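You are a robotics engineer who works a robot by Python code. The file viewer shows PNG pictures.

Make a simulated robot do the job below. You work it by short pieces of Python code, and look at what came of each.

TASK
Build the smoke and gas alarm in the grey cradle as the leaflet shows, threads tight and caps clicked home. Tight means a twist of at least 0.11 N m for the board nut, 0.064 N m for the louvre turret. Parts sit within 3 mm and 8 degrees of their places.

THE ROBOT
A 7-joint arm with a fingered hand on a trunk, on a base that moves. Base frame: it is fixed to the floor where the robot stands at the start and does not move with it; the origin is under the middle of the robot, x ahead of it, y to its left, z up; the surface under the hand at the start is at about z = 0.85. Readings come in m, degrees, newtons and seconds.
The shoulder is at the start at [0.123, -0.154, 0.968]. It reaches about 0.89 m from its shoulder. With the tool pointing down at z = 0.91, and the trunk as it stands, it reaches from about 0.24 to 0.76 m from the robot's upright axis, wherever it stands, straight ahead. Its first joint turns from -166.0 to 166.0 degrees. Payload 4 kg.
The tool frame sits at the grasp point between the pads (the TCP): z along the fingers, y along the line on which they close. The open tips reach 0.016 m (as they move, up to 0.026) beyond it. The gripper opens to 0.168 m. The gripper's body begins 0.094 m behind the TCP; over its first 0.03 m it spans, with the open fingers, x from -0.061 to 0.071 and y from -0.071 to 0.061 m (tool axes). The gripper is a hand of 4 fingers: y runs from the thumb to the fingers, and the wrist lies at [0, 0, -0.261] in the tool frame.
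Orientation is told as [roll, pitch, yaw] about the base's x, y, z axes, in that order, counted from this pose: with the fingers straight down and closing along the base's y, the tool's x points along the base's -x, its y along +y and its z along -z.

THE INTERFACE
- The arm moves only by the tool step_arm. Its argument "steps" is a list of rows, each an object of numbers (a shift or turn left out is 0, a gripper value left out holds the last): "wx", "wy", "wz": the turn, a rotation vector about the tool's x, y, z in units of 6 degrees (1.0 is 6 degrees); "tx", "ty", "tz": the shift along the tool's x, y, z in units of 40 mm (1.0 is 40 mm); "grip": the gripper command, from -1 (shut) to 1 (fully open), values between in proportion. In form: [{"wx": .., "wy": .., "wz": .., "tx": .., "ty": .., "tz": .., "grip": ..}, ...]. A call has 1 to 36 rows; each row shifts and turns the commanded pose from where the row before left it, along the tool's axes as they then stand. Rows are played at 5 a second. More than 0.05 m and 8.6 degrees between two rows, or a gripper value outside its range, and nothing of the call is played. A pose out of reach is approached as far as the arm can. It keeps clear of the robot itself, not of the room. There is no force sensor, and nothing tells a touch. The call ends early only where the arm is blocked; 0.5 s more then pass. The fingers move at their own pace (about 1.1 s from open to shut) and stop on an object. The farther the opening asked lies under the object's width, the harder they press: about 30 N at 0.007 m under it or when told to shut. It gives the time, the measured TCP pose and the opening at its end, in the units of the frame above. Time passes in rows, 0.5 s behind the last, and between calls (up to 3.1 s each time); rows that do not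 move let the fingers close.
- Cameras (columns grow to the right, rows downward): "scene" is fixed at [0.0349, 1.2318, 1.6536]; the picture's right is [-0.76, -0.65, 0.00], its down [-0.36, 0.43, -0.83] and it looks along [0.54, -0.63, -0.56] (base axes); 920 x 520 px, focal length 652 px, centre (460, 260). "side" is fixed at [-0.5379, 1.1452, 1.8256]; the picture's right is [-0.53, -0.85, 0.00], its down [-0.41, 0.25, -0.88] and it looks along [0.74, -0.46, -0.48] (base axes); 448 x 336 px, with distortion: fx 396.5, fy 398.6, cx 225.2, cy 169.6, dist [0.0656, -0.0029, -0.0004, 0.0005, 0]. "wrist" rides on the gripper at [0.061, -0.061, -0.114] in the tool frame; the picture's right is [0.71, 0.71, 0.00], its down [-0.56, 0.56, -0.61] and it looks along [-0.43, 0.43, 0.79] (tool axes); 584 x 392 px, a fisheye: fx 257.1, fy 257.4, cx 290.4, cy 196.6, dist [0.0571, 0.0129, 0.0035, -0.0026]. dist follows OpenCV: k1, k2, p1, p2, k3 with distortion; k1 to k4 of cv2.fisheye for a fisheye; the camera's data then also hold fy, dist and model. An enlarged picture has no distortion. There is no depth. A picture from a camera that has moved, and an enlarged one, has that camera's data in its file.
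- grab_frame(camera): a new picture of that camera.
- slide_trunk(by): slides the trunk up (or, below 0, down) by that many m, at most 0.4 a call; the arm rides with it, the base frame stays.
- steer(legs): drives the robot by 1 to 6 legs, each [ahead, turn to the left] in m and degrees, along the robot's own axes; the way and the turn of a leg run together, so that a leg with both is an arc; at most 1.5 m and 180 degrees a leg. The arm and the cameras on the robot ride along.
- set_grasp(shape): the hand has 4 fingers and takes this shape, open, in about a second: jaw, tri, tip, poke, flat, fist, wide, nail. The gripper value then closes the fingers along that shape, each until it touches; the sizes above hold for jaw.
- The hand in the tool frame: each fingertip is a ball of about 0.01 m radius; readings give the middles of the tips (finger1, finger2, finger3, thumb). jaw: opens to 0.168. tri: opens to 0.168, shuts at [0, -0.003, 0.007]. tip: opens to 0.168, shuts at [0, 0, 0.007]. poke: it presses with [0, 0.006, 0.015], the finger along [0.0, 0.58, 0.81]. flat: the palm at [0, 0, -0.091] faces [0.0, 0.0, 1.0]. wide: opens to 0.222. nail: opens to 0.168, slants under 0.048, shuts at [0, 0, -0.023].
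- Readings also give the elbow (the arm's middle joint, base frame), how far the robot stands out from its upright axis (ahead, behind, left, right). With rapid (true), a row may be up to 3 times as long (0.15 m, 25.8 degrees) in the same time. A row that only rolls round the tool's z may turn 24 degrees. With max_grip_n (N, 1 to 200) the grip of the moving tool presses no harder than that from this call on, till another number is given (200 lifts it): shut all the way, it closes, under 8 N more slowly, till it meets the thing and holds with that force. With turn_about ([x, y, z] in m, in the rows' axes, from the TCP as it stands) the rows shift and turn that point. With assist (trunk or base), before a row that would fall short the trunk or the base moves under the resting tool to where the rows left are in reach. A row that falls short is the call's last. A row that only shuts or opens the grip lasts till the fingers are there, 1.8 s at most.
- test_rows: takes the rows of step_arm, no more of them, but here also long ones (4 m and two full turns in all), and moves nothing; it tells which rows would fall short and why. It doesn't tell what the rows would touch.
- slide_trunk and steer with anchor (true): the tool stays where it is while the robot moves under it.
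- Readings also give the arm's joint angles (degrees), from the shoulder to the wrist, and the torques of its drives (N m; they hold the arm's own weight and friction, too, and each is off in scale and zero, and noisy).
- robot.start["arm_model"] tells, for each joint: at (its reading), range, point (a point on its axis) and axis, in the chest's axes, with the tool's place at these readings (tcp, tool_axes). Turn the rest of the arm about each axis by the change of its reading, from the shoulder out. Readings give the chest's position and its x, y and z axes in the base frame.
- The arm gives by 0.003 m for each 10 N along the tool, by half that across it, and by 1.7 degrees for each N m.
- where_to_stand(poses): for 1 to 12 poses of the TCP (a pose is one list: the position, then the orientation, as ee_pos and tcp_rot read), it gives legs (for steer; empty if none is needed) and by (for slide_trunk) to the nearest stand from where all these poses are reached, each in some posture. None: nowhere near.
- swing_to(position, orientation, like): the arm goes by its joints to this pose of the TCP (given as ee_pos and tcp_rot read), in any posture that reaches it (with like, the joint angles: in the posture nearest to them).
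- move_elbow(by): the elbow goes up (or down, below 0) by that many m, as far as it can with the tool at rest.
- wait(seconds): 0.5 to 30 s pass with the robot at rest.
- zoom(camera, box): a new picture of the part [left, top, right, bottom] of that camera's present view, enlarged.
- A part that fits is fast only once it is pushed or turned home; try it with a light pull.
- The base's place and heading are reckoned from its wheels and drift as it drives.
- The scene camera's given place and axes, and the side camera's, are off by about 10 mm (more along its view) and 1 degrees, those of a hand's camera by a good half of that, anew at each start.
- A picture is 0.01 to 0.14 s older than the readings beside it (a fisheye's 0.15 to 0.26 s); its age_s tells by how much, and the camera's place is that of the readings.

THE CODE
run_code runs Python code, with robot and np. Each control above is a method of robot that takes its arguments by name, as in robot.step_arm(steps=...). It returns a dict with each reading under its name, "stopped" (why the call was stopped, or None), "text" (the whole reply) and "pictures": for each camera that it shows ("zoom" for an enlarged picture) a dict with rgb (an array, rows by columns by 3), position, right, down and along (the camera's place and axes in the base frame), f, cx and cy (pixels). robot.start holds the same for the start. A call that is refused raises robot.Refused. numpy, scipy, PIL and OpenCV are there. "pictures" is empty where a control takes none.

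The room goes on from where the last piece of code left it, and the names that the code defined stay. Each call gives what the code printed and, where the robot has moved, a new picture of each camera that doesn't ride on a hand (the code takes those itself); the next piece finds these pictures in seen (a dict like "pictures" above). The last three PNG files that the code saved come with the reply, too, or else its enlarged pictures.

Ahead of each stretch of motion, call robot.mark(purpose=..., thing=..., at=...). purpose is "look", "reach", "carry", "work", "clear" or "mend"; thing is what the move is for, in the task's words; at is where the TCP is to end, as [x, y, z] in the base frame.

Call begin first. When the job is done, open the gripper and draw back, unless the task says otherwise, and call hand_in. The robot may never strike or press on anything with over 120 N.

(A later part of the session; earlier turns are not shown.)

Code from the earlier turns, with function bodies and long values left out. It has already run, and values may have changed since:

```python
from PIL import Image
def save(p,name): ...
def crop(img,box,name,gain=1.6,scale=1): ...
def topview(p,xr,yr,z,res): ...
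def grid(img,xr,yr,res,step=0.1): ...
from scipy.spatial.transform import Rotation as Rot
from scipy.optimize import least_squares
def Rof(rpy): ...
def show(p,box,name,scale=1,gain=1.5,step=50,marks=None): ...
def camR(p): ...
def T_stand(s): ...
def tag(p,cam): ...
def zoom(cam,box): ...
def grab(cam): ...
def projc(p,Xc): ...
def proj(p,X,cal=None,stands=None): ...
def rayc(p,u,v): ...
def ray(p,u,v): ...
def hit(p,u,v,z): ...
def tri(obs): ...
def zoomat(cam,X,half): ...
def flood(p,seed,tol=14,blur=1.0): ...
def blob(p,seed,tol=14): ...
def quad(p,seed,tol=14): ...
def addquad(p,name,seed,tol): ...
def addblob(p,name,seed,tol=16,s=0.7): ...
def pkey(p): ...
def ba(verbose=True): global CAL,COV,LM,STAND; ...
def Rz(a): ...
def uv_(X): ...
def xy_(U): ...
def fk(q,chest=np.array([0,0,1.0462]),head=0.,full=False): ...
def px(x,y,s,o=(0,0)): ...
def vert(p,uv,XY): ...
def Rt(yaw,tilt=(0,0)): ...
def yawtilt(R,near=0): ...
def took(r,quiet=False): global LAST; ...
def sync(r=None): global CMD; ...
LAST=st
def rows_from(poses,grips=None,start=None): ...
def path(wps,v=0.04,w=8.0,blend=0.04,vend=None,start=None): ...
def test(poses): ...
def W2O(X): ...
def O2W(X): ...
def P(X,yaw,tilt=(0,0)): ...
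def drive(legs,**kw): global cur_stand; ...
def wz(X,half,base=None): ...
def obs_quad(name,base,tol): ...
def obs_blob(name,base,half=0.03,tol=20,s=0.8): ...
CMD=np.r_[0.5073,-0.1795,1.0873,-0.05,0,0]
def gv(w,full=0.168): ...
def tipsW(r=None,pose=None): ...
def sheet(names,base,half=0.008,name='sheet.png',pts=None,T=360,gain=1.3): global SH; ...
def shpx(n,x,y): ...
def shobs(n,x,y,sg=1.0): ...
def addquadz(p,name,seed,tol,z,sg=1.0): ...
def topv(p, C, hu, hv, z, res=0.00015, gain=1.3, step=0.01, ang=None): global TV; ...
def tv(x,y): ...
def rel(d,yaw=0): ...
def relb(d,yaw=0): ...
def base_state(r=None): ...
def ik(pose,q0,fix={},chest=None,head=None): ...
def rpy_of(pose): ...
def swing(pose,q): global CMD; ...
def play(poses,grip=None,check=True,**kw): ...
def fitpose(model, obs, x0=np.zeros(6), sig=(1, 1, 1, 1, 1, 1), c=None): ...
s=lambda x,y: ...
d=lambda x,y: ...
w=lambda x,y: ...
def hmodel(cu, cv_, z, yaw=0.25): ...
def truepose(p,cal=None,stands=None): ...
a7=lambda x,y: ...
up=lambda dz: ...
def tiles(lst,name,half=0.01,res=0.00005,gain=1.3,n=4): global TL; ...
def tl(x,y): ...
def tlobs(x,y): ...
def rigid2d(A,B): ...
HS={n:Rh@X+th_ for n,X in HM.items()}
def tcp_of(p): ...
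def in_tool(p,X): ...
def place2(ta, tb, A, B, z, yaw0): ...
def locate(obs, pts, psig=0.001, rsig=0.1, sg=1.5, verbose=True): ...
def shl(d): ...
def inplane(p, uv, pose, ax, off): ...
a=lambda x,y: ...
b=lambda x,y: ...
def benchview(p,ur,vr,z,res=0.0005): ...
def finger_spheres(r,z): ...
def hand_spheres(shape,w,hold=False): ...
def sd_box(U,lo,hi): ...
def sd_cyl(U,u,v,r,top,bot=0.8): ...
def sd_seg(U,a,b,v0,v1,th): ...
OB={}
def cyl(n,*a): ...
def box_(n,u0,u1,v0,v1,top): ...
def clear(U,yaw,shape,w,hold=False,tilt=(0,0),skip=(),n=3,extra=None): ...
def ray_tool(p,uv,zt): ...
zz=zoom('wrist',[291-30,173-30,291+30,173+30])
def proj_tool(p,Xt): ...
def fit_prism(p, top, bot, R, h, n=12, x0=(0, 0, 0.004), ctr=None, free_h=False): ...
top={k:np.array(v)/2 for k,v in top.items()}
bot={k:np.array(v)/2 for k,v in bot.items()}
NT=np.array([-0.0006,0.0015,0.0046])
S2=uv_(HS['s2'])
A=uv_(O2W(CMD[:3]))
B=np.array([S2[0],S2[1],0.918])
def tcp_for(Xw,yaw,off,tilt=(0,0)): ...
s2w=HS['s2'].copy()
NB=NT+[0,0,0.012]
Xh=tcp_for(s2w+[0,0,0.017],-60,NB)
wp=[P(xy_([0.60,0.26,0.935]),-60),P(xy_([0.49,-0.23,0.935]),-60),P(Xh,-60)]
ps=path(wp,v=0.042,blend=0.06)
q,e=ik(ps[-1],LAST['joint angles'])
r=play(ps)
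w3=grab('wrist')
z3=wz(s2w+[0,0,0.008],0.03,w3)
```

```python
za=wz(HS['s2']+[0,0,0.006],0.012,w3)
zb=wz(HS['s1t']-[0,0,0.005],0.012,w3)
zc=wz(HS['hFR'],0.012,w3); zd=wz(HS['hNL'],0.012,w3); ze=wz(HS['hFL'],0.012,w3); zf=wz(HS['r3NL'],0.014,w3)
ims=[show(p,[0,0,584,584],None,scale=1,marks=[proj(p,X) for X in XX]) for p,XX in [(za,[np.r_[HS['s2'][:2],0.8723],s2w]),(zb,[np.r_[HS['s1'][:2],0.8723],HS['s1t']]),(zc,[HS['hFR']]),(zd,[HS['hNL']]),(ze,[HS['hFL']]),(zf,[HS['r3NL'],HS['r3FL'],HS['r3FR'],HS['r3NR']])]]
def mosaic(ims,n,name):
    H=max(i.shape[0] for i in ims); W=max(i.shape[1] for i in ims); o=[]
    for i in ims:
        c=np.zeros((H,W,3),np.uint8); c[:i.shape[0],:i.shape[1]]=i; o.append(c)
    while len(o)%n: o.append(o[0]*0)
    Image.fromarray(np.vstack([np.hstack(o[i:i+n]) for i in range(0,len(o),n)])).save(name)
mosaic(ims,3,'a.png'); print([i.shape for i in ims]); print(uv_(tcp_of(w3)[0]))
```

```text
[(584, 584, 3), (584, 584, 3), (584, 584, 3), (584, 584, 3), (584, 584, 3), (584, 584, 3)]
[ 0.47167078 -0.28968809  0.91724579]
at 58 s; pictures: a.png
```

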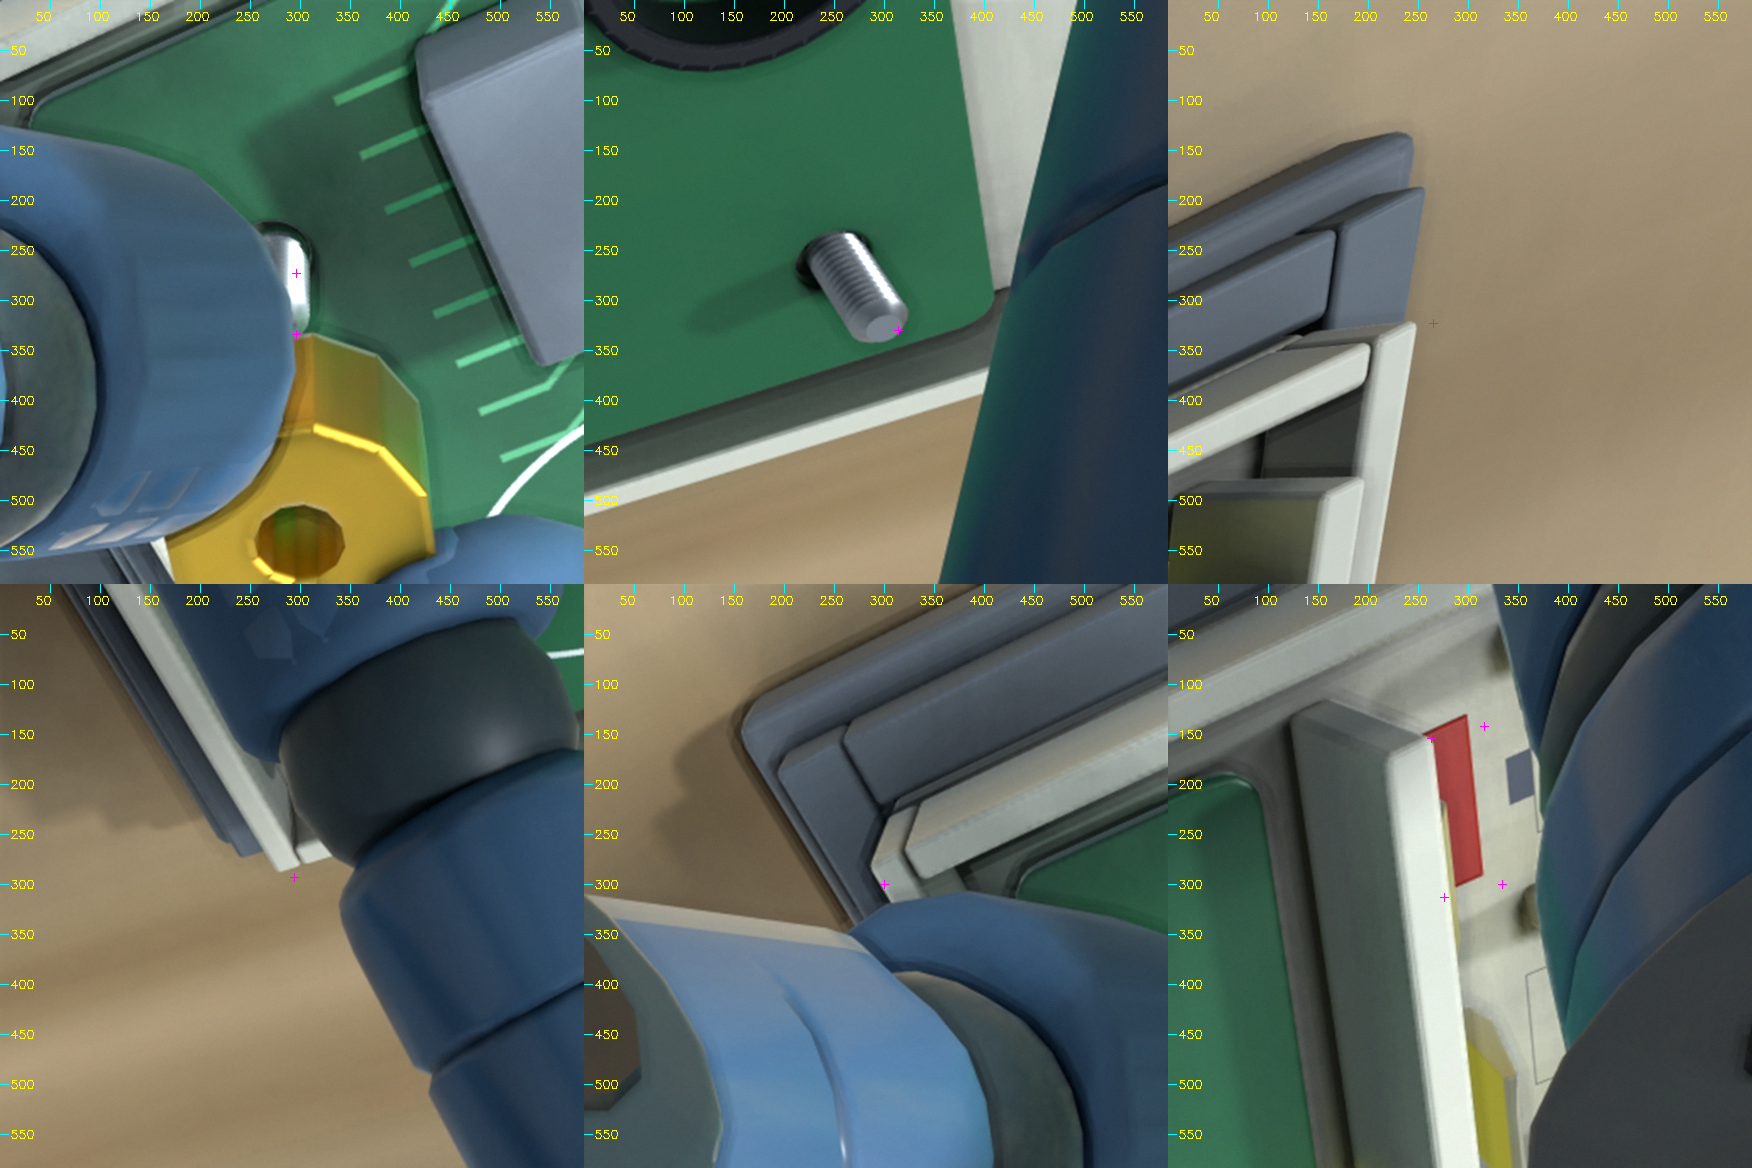

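```python
HS['s2b']=np.r_[HS['s2'][:2],0.8723]
locate([('s1t',zb,np.array([296,329])),('hFR',zc,np.array([247,323])),('hNL',zd,np.array([281,288])),('hFL',ze,np.array([286,279])),('r3FR',zf,np.array([299,130])),('r3NR',zf,np.array([315,291])),('s2b',za,np.array([278,258]))],HS,psig=0.002,rsig=0.15,sg=2.0)
t,R=tcp_of(w3); print('tcp',uv_(t),'cmd',uv_(O2W(CMD[:3])))
print('stud top in tool',in_tool(w3,s2w)*1000,'stud base',in_tool(w3,HS['s2b'])*1000, 'direct',ray_tool(za,(278,258),in_tool(w3,HS['s2b'])[2])*1000)
print('nut hole',ray_tool(za,(299,541),0.0046)*1000)
print(yawtilt(R,-60))
```

```text
cam shift (uvz mm) [2.02 0.35 1.02] [ 0.28  0.1  -0.32] res px [0.7, -5.1, 0.2, -2.4, -3.3, -1.6, -1.6, 2.8, -0.3, 3.0, 1.6, 1.0, 2.0, 0.9]
tcp [ 0.47326694 -0.28892956  0.91789465] cmd [ 0.47263937 -0.29054982  0.916     ]
stud top in tool [-1.83144979  0.51152276 35.49640343] stud base [-1.81004231  0.56148792 45.59621702] direct [-1.86373861  0.39111888 45.59621702]
nut hole [-0.73432134  1.47212364  4.6       ]
(np.float64(-59.5314346731682), array([-0.24870607,  0.18154637]))
at 58 s; pictures: none, as the robot has not moved
```

```python
def relt(d,yaw=0):
    Q=CMD.copy(); Q[:3]+=Rt(CMD[3],CMD[4:6])@np.asarray(d,float); Q[3]+=yaw; return Q
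def state(r=None):
    r=r or LAST; print('tips',(np.array(r['fingertips'])*1000).round(1).tolist())
ps=path([relt([-0.0013,-0.001,0.010]),relt([-0.0013,-0.001,0.0220])],v=0.008,blend=0.004,vend=[.6,.4,.3])
r=play(ps); state()
w4=grab('wrist'); z4=zoom('wrist',[291-45,165-45,291+45,165+45]); show(z4,[0,0,584,584],'b.png',scale=1.5)
```

```text
t 59.7 stopped None ee [0.5158, -0.2073, 0.8943] [-0.1, -0.1, -59.9] w 0.0146 
 q [69.8, -60.3, 4.3, 124.5, 0.3, 51.1, -39.9] tau [-0.03, 0.02, -8.02, -5.12, -0.02, -0.08, 0.0] chest [0.1012, -0.0014, 1.0478]
 meas-cmd mm [0.3 0.8 0.3] deg [ 0.14 -0.14  0.04]
tips [[97.5, 0.0, 5.5], [0.3, 17.0, 5.6], [-108.9, -0.4, -1.2], [0.2, -13.9, 5.8]]
at 60 s; pictures: scene, side, b.png
```

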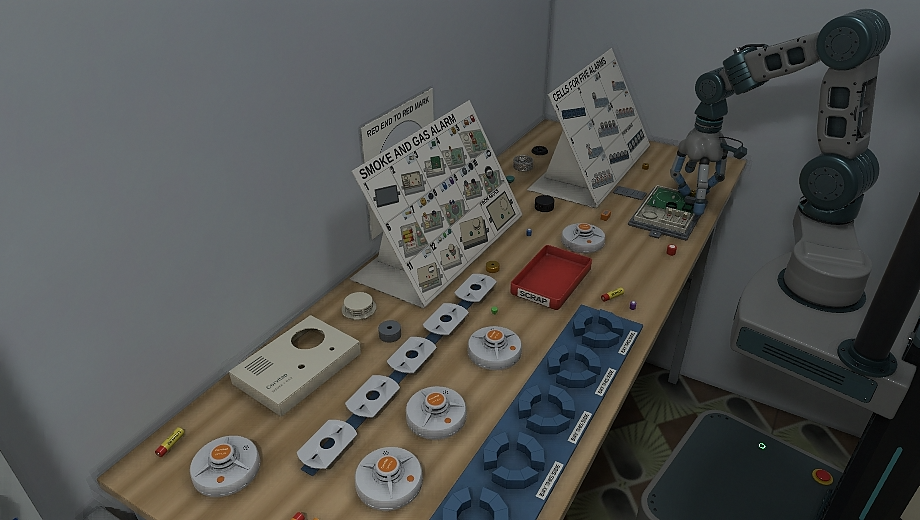

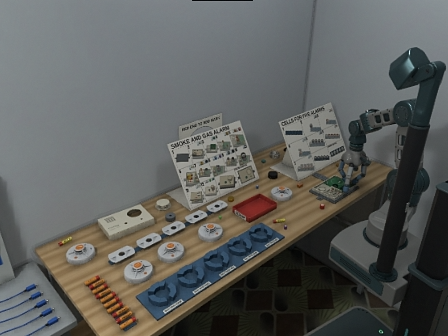

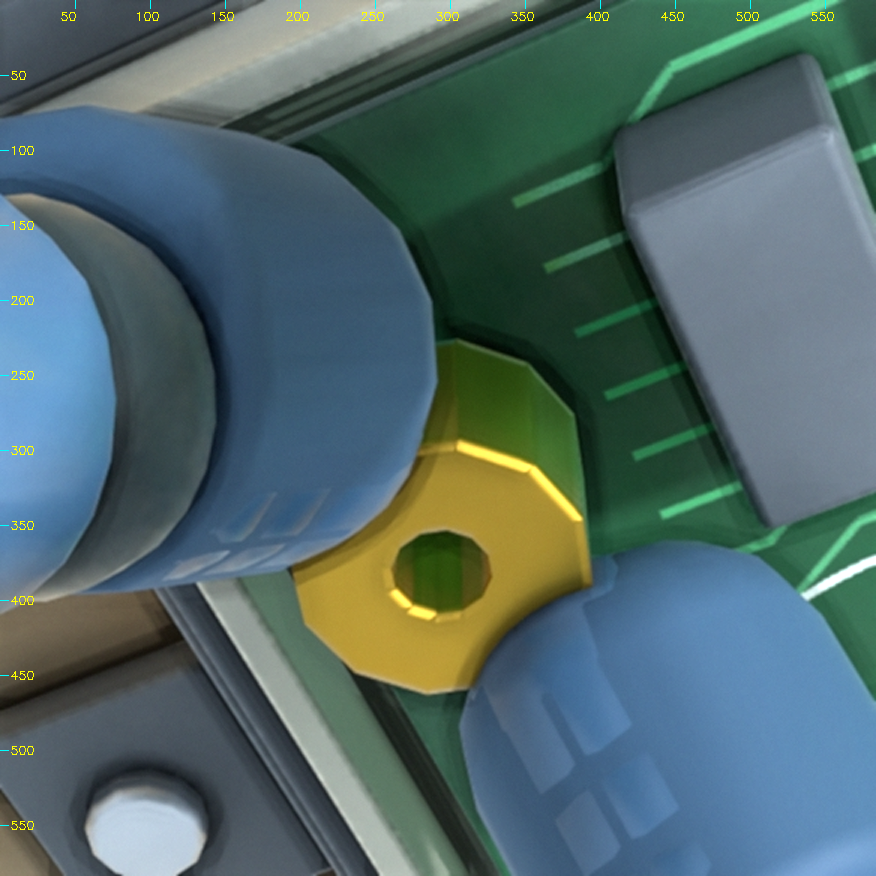

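```python
print(ray_tool(z4,(442/1.5,571/1.5),0.0046)*1000)
r=play([relt([0,0,0.002]),relt([0,0,0.004])]); state()
w4=grab('wrist'); z4=zoom('wrist',[291-45,165-45,291+45,165+45]); show(z4,[0,0,584,584],'b.png',scale=1.5)
```

```text
[-0.71407417  1.52924386  4.6       ]
t 60.4 stopped None ee [0.5152, -0.2062, 0.8904] [-0.1, -0.1, -59.9] w 0.0146 
 q [69.7, -60.2, 4.8, 124.9, 0.3, 50.3, -39.9] tau [0.25, -0.11, -8.53, -4.93, -0.07, 0.0, -0.05] chest [0.1012, -0.0014, 1.0478]
 meas-cmd mm [-0.3  1.9  0.4] deg [ 0.14 -0.14  0.04]
tips [[97.5, 0.0, 5.5], [0.3, 17.0, 5.6], [-108.9, -0.4, -1.2], [0.2, -13.9, 5.8]]
at 60 s; pictures: scene, side, b.png
```

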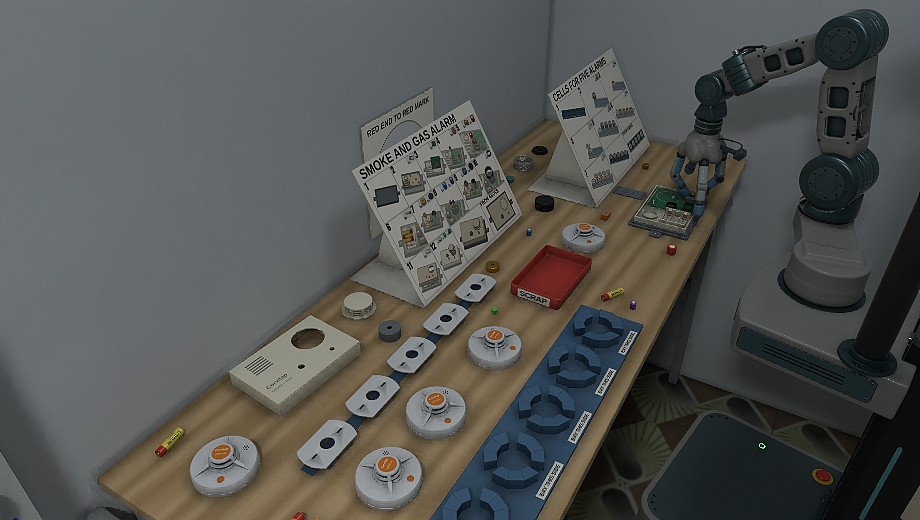

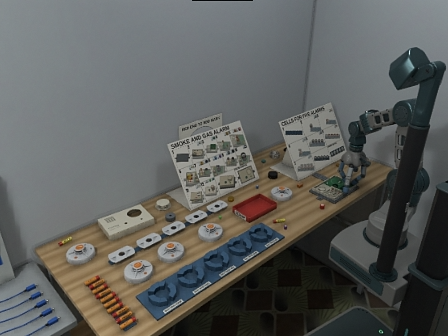

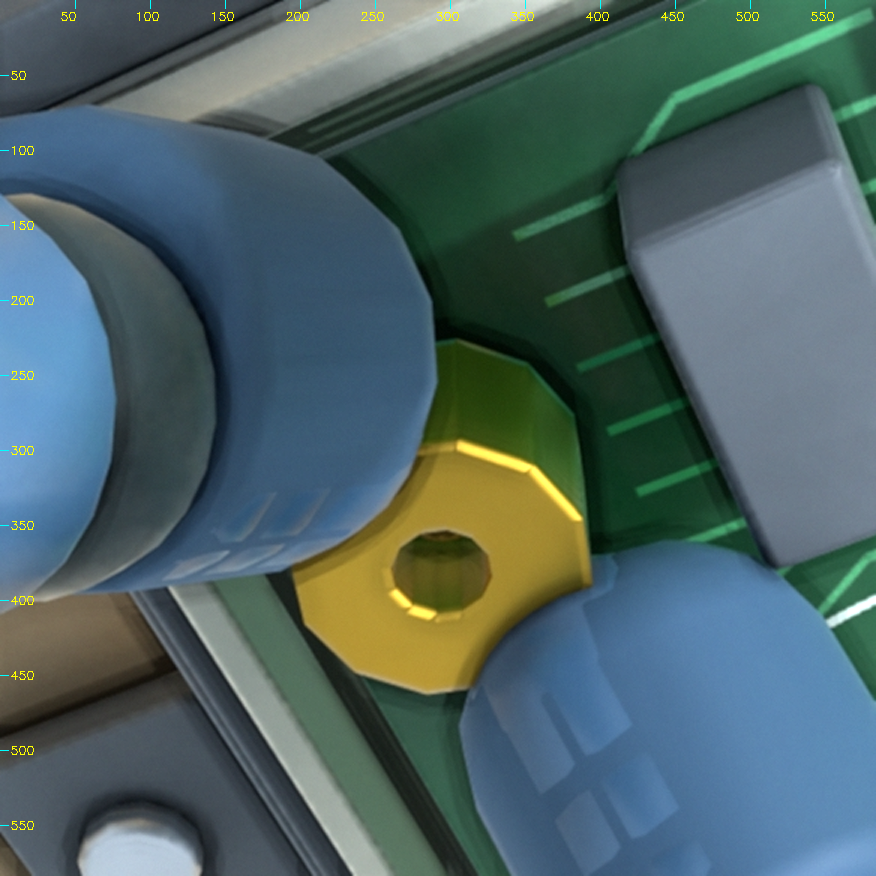

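```python
r=play([relt([0,0,0.0025])]); state()
w4=grab('wrist'); z4=zoom('wrist',[291-45,165-45,291+45,165+45]); show(z4,[0,0,584,584],'b.png',scale=1.5)
```

```text
t 61.1 stopped None ee [0.5152, -0.2071, 0.8902] [0.0, -0.1, -59.9] w 0.0147 
 q [69.7, -60.2, 4.9, 125.0, 0.3, 49.9, -39.9] tau [0.07, -0.24, -7.24, -4.29, -0.15, 0.03, -0.02] chest [0.101, -0.0013, 1.0479]
 meas-cmd mm [-0.3  1.   2.7] deg [ 0.14 -0.09 -0.05]
tips [[97.5, 0.0, 5.5], [0.2, 16.2, 6.4], [-108.9, -0.4, -1.2], [0.2, -13.9, 5.8]]
at 61 s; pictures: scene, side, b.png
```

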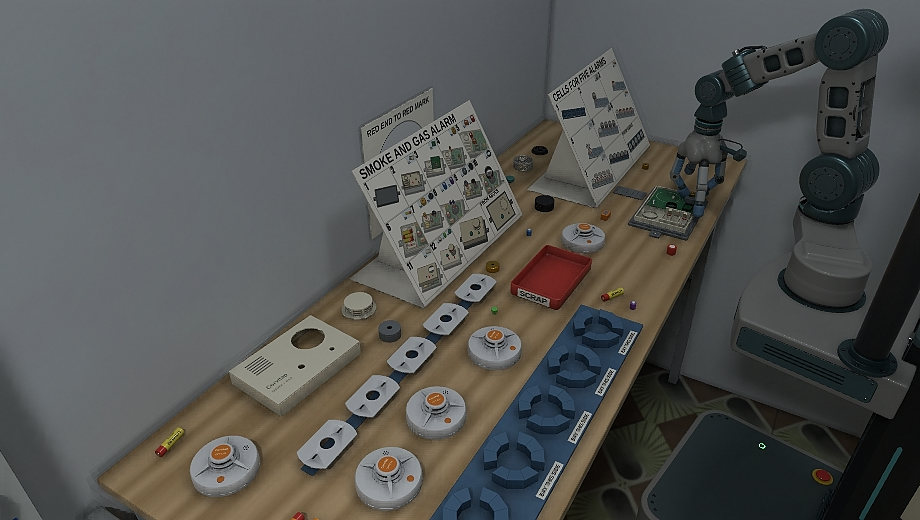

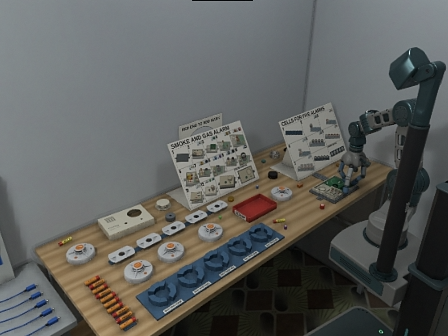

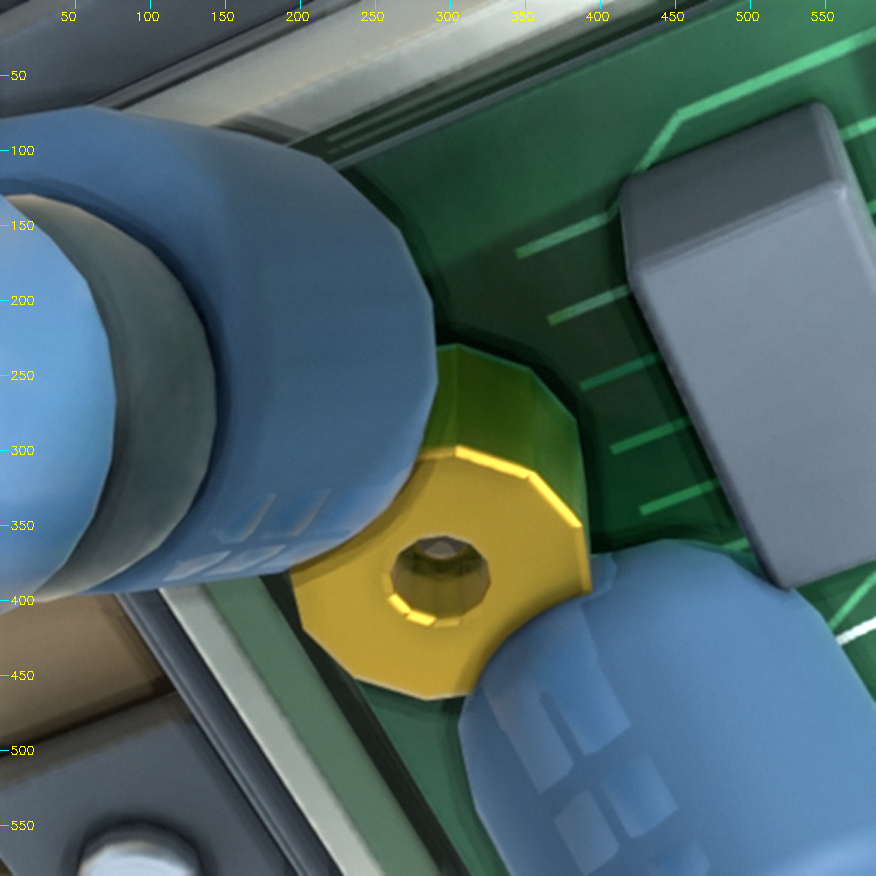

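```python
def turn_poses(dyaw,off,dz=0.0,step=8.0,start=None):
    # turn about the vertical axis through the tool point off
    C=np.array(CMD if start is None else start,float); c=C[:3]+Rt(C[3],C[4:6])@np.asarray(off); n=int(np.ceil(abs(dyaw)/step)); out=[]
    for i in range(1,n+1):
        Q=C.copy(); Q[3]+=dyaw*i/n; Q[:3]=c-Rt(Q[3],Q[4:6])@np.asarray(off)+[0,0,dz*i/n]; out.append(Q)
    return out
NT=np.array([-0.0007,0.0015,0.0040])
AX2=CMD[:3]+Rt(CMD[3])@NT; print('axis (odom)',AX2,uv_(O2W(AX2)))
robot.mark(purpose='work',thing='board nut',at=[float(x) for x in CMD[:3]])
r=play(turn_poses(-42,NT,dz=-0.0002)); state()
w5=grab('wrist'); z5=zoom('wrist',[291-45,165-45,291+45,165+45]); show(z5,[0,0,584,584],'b.png',scale=1.5)
```

```text
axis (odom) [ 0.51718265 -0.20800114  0.8835    ] [ 0.47379921 -0.29225416  0.8835    ]
t 62.7 stopped None ee [0.5143, -0.2054, 0.8893] [0.0, 0.5, -101.8] w 0.0146 
 q [65.2, -53.7, 2.8, 127.6, -0.7, 49.7, 0.7] tau [0.69, 0.69, -7.02, -4.19, 0.2, -0.23, 0.2] chest [0.101, -0.0013, 1.0478]
 meas-cmd mm [-1.6  1.6  2. ] deg [ 0.24  0.49 -0.1 ]
tips [[100.7, 0.7, 3.9], [0.2, 16.2, 6.4], [-108.9, -0.4, -1.2], [0.2, -13.9, 5.8]]
at 63 s; pictures: scene, side, b.png
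```

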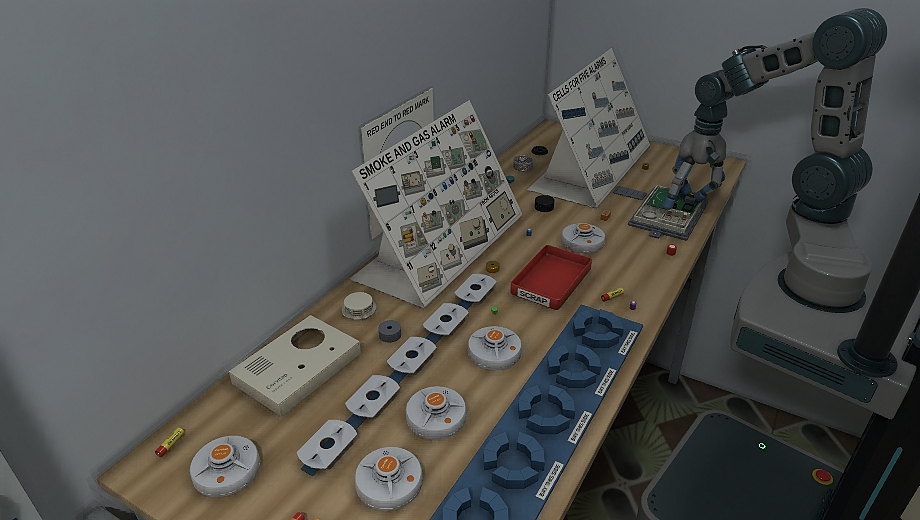

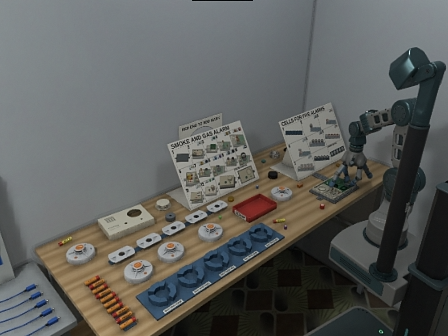

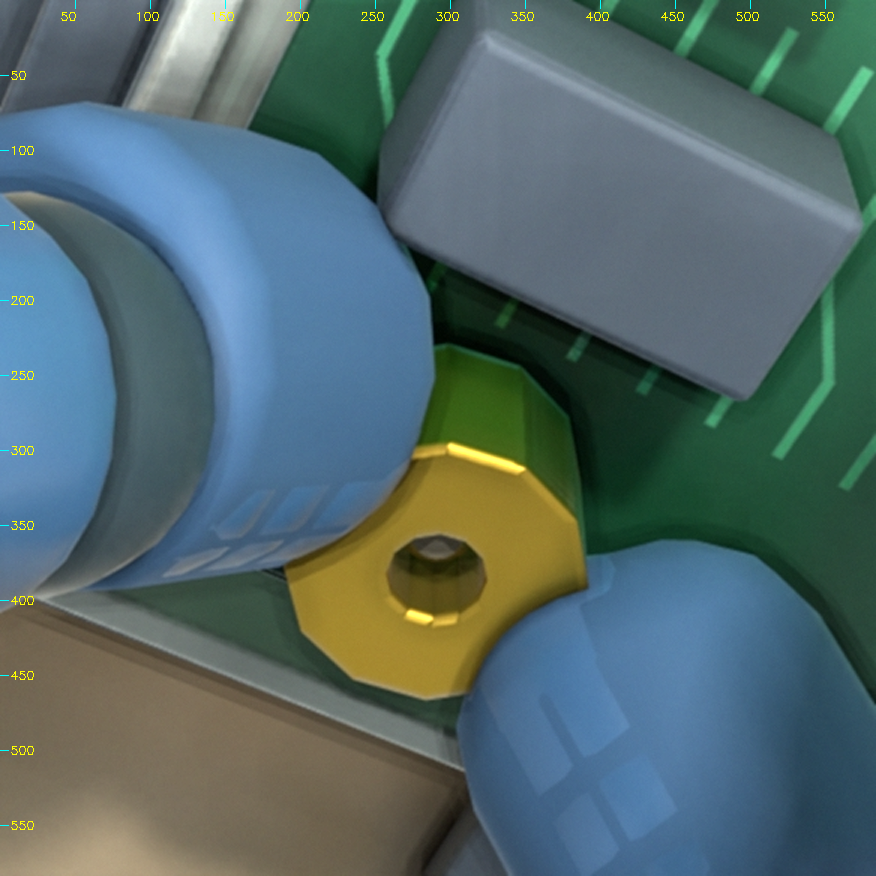

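```python
for w_ in (0.0,0.003,0.006):
  for zt in (0.9005,0.899,0.8975):
    print(w_,zt,min(clear([S2[0],S2[1],zt],y,'jaw',w_+0.001,skip=('stud2',),n=1)[0] for y in range(-90,0,5)))
print(LAST["joints allow a turn about the tool's z of"])
print(ray_tool(z5,(436/1.5,577/1.5),0.0040)*1000)
```

```text
0.0 0.9005 (2.1, 'relay', 'f18')
0.0 0.899 (0.6, 'relay', 'f18')
0.0 0.8975 (-0.9, 'relay', 'f18')
0.003 0.9005 (1.8, 'relay', 'f19')
0.003 0.899 (0.4, 'relay', 'f18')
0.003 0.8975 (-1.1, 'relay', 'f18')
0.006 0.9005 (1.1, 'relay', 'f19')
0.006 0.899 (-0.2, 'relay', 'f19')
0.006 0.8975 (-1.5, 'relay', 'f19')
[180.0, -170.0]
[-0.97945572  1.29423974  4.        ]
at 63 s; pictures: none, as the robot has not moved
```

```python
AX2=CMD[:3]+Rt(CMD[3])@np.array([-0.0009,0.0013,0.004]); AX2=(AX2+np.array([0.51718265,-0.20800114,0.8835]))/2; print(AX2)
def at(ax,z,yaw,tilt=(0,0)): return np.r_[ax[0],ax[1],z,yaw,tilt]
robot.mark(purpose='clear',thing='board nut',at=[float(AX2[0]),float(AX2[1]),0.918])
p0=rel([0,0,0.0015],1)
ps=[p0,p0,rel([0,0,0.006],2),rel([0,0,0.016],3),at(AX2,0.913,-92),at(AX2,0.918,-84),at(AX2,0.918,-62),at(AX2,0.918,-40)]
r=play(ps,grip=gv(0.023)); state()
w6=grab('wrist'); z6=wz(HS['s2']+[0,0,0.012],0.015,w6); show(z6,[0,0,584,584],'b.png',scale=1.5)
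r=took(robot.set_grasp(shape='jaw')); state()
```

```text
[ 0.51706399 -0.20807808  0.8834    ]
t 64.8 stopped None ee [0.5164, -0.2069, 0.9186] [0.1, 0.0, -39.7] w 0.0228 
 q [69.1, -59.1, 1.6, 122.2, -0.2, 56.3, -60.1] tau [0.89, 0.32, -7.53, -5.82, -0.05, 0.1, -0.05] chest [0.1013, -0.0013, 1.0478]
 meas-cmd mm [-0.7  1.2  0.6] deg [ 0.3   0.08 -0.06]
tips [[124.0, -0.2, -12.1], [-0.1, 20.8, 6.7], [-124.6, 0.2, -12.3], [-0.4, -19.8, 6.4]]
t 65.7 stopped None ee [0.5162, -0.2072, 0.9186] [0.0, 0.2, -39.8] w 0.1681 
 q [69.1, -59.1, 1.6, 122.2, -0.2, 56.3, -60.1] tau [0.29, -0.1, -7.79, -5.63, -0.01, 0.0, -0.03] chest [0.1012, -0.0014, 1.0478]
tips [[93.8, 0.4, 7.5], [-0.4, 92.1, 6.8], [-94.6, -0.4, 7.0], [-0.6, -92.7, 6.9]]
at 66 s; pictures: scene, side, b.png
```

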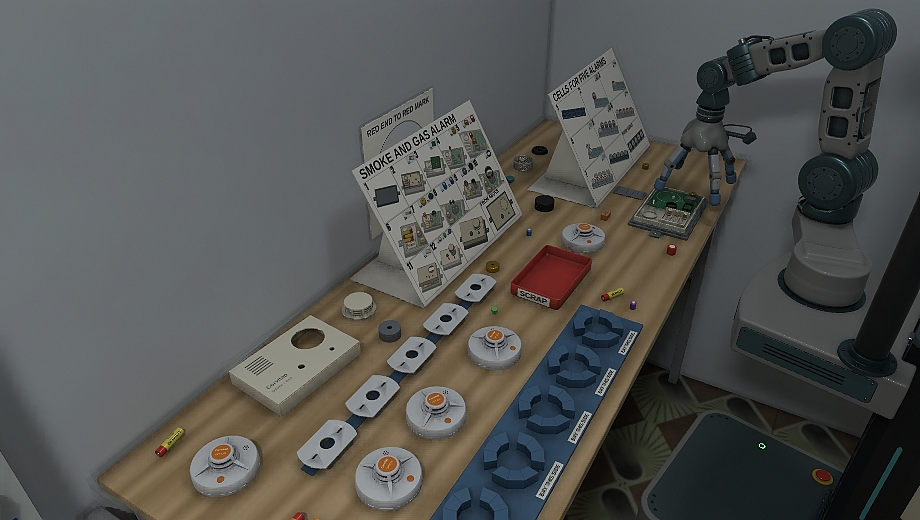

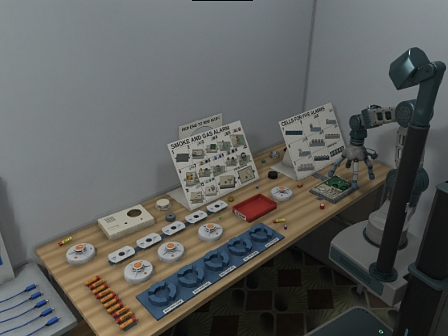

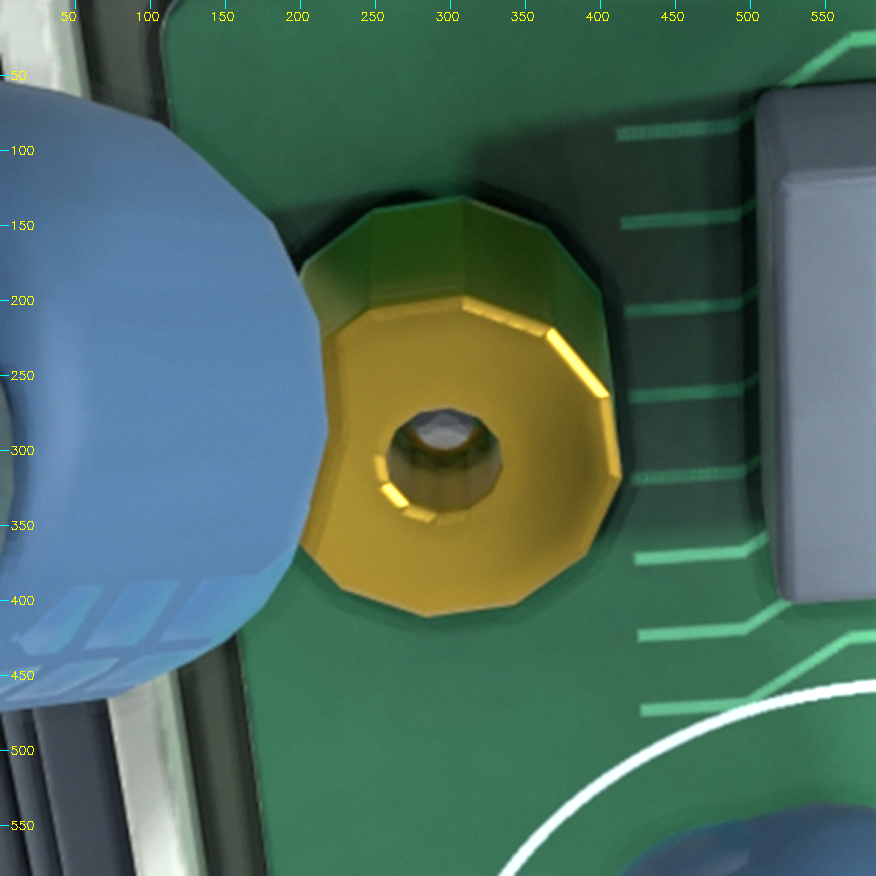

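```python
wA=grab('wrist'); show(wA,[0,0,584,392],'a.png',scale=2)
VA={}
for n,U,h in [('nut',[0.4743,-0.2906,0.884],0.014),('rs',[0.4715,-0.2365,0.875],0.024),('cs',[0.5065,-0.2225,0.876],0.02),('peg',[0.52,-0.2665,0.873],0.035),('s1',[0.5473,-0.2185,0.878],0.014),('ring',[0.5415,-0.17,0.868],0.026),('bay',[0.4835,-0.17,0.868],0.045),('N1',[0.6335,-0.437,0.86],0.02),('hFL',uv_(HS['hFL']),0.012),('hNL',uv_(HS['hNL']),0.012),('hFR',uv_(HS['hFR']),0.012),('hNR',uv_(HS['hNR']),0.012)]:
    VA[n]=wz(xy_(U),h,wA)
mosaic([show(p,[0,0,600,600],None,scale=0.75) for p in VA.values()],4,'b.png')
```

```text
at 66 s; pictures: a.png, b.png
```

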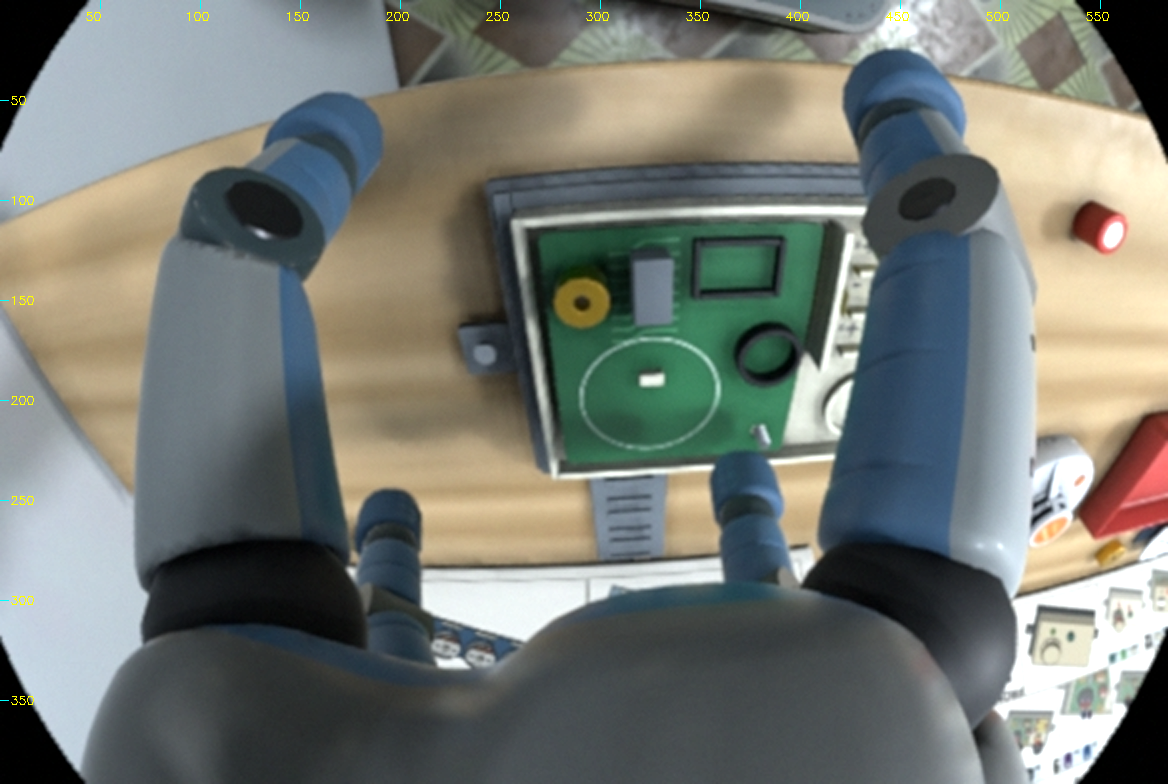

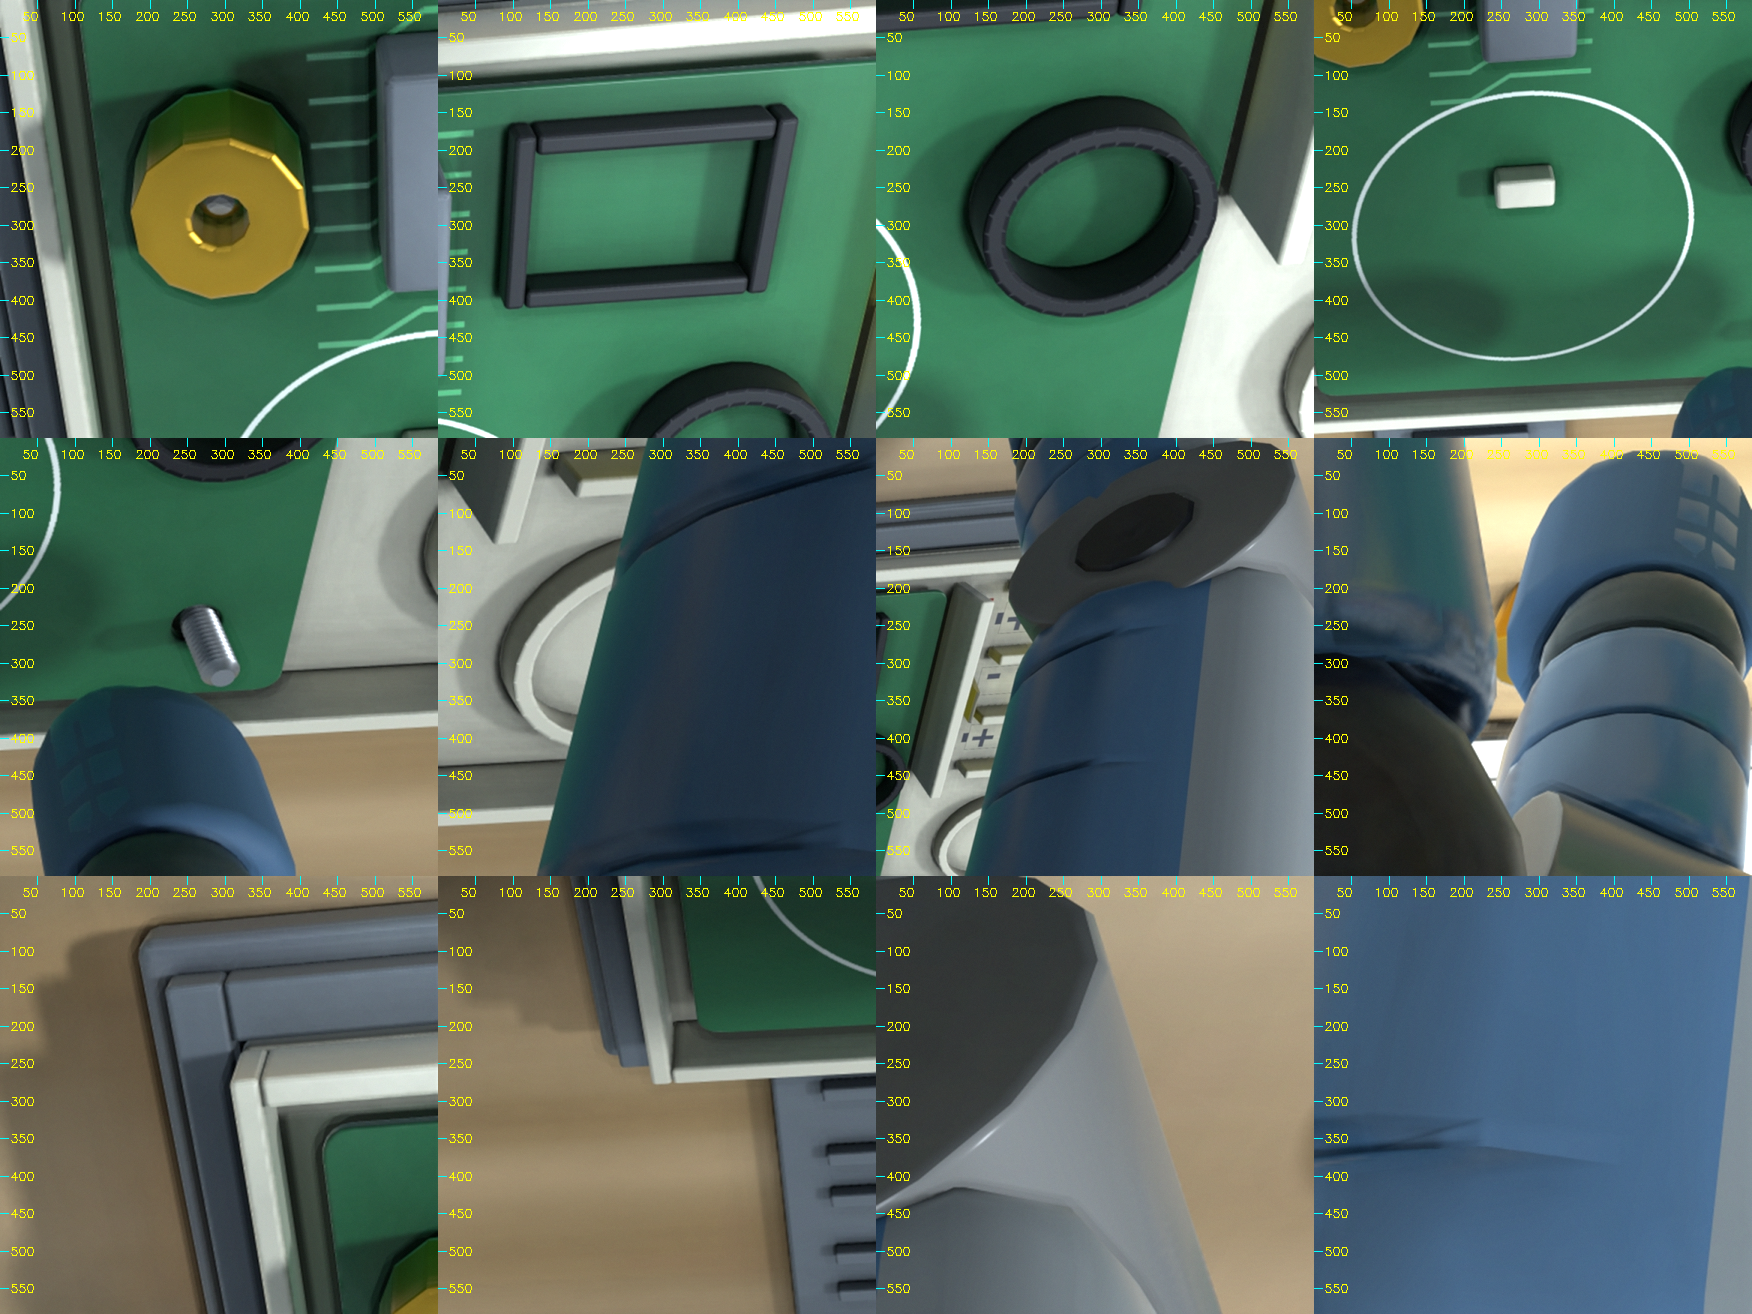

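```python
robot.mark(purpose='reach',thing='board nut',at=[float(AX2[0]),float(AX2[1]),0.901])
ps=[at(AX2,0.918,y) for y in (-24,-1,22,45)]+[at(AX2,0.915,53),at(AX2,0.910,60),at(AX2,0.906,64),at(AX2,0.904,65)]
r=play(ps,grip=gv(0.003),max_grip_n=20); state(); print(r["joints allow a turn about the tool's z of"])
w7=grab('wrist'); show(w7,[0,0,584,392],'a.png',scale=2); z7=zoom('wrist',[291-55,165-55,291+55,165+55]); show(z7,[0,0,584,584],'b.png',scale=1.5)
```

```text
t 67.9 stopped None ee [0.517, -0.2083, 0.9058] [0.0, 0.2, 64.9] w 0.1057 
 q [78.5, -70.9, 8.0, 117.4, 0.3, 54.7, -162.8] tau [0.39, -0.02, -9.35, -5.17, -0.1, -0.17, 0.04] chest [0.1012, -0.0014, 1.0478]
 meas-cmd mm [-0.1 -0.2  1.8] deg [-0.1  -0.18  0.08]
tips [[66.2, 0.1, 7.0], [-0.6, 66.7, 7.1], [-62.8, 0.3, 5.8], [0.4, -60.4, 5.5]]
[350.0, -10.0]
at 71 s; pictures: scene, side, a.png, b.png
```

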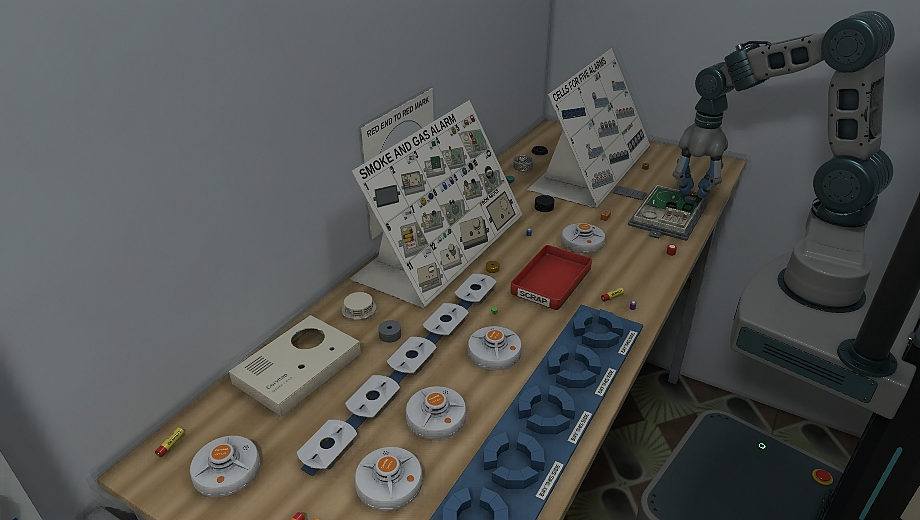

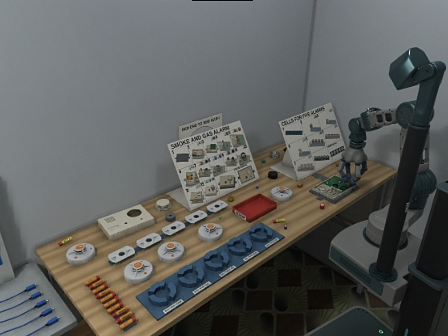

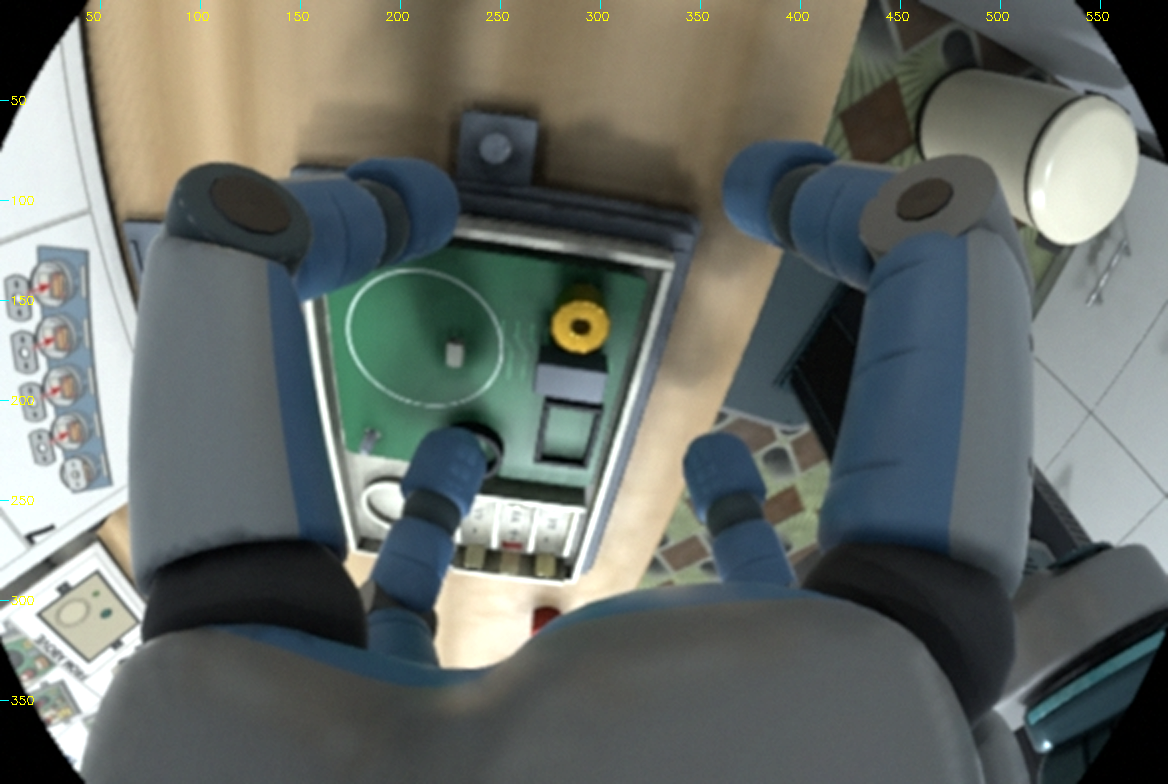

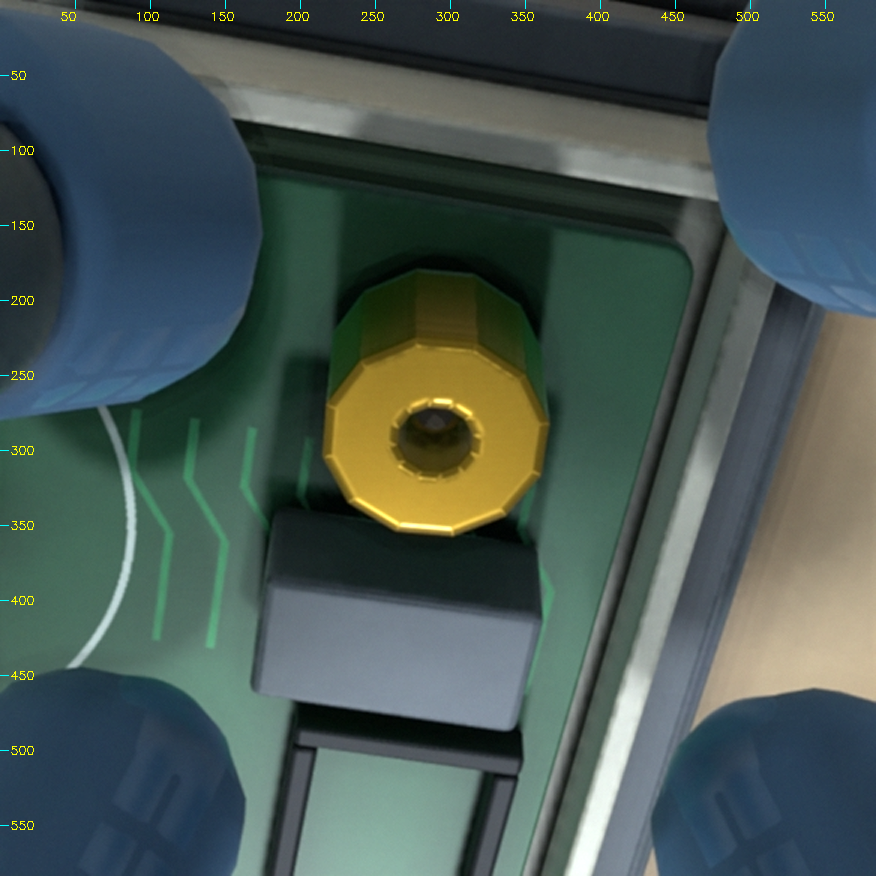

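```python
print(ray_tool(z7,(436/1.5,438/1.5),0.0203)*1000)
w8=grab('wrist'); show(w8,[0,0,584,392],'a.png',scale=2); z8=zoom('wrist',[291-55,165-55,291+55,165+55]); show(z8,[0,0,584,584],'b.png',scale=1.5)
rr=robot.grab_frame(camera='wrist'); print(rr['text'])
zs=zoomat('scene',HS['s2']+[0,0,0.02],0.04); show(zs,[0,0,920,520],'c.png',scale=1.5,gain=2)
```

```text
[-0.85325348  1.18051768 20.3       ]
taken
at 71 s; pictures: a.png, b.png, c.png
```

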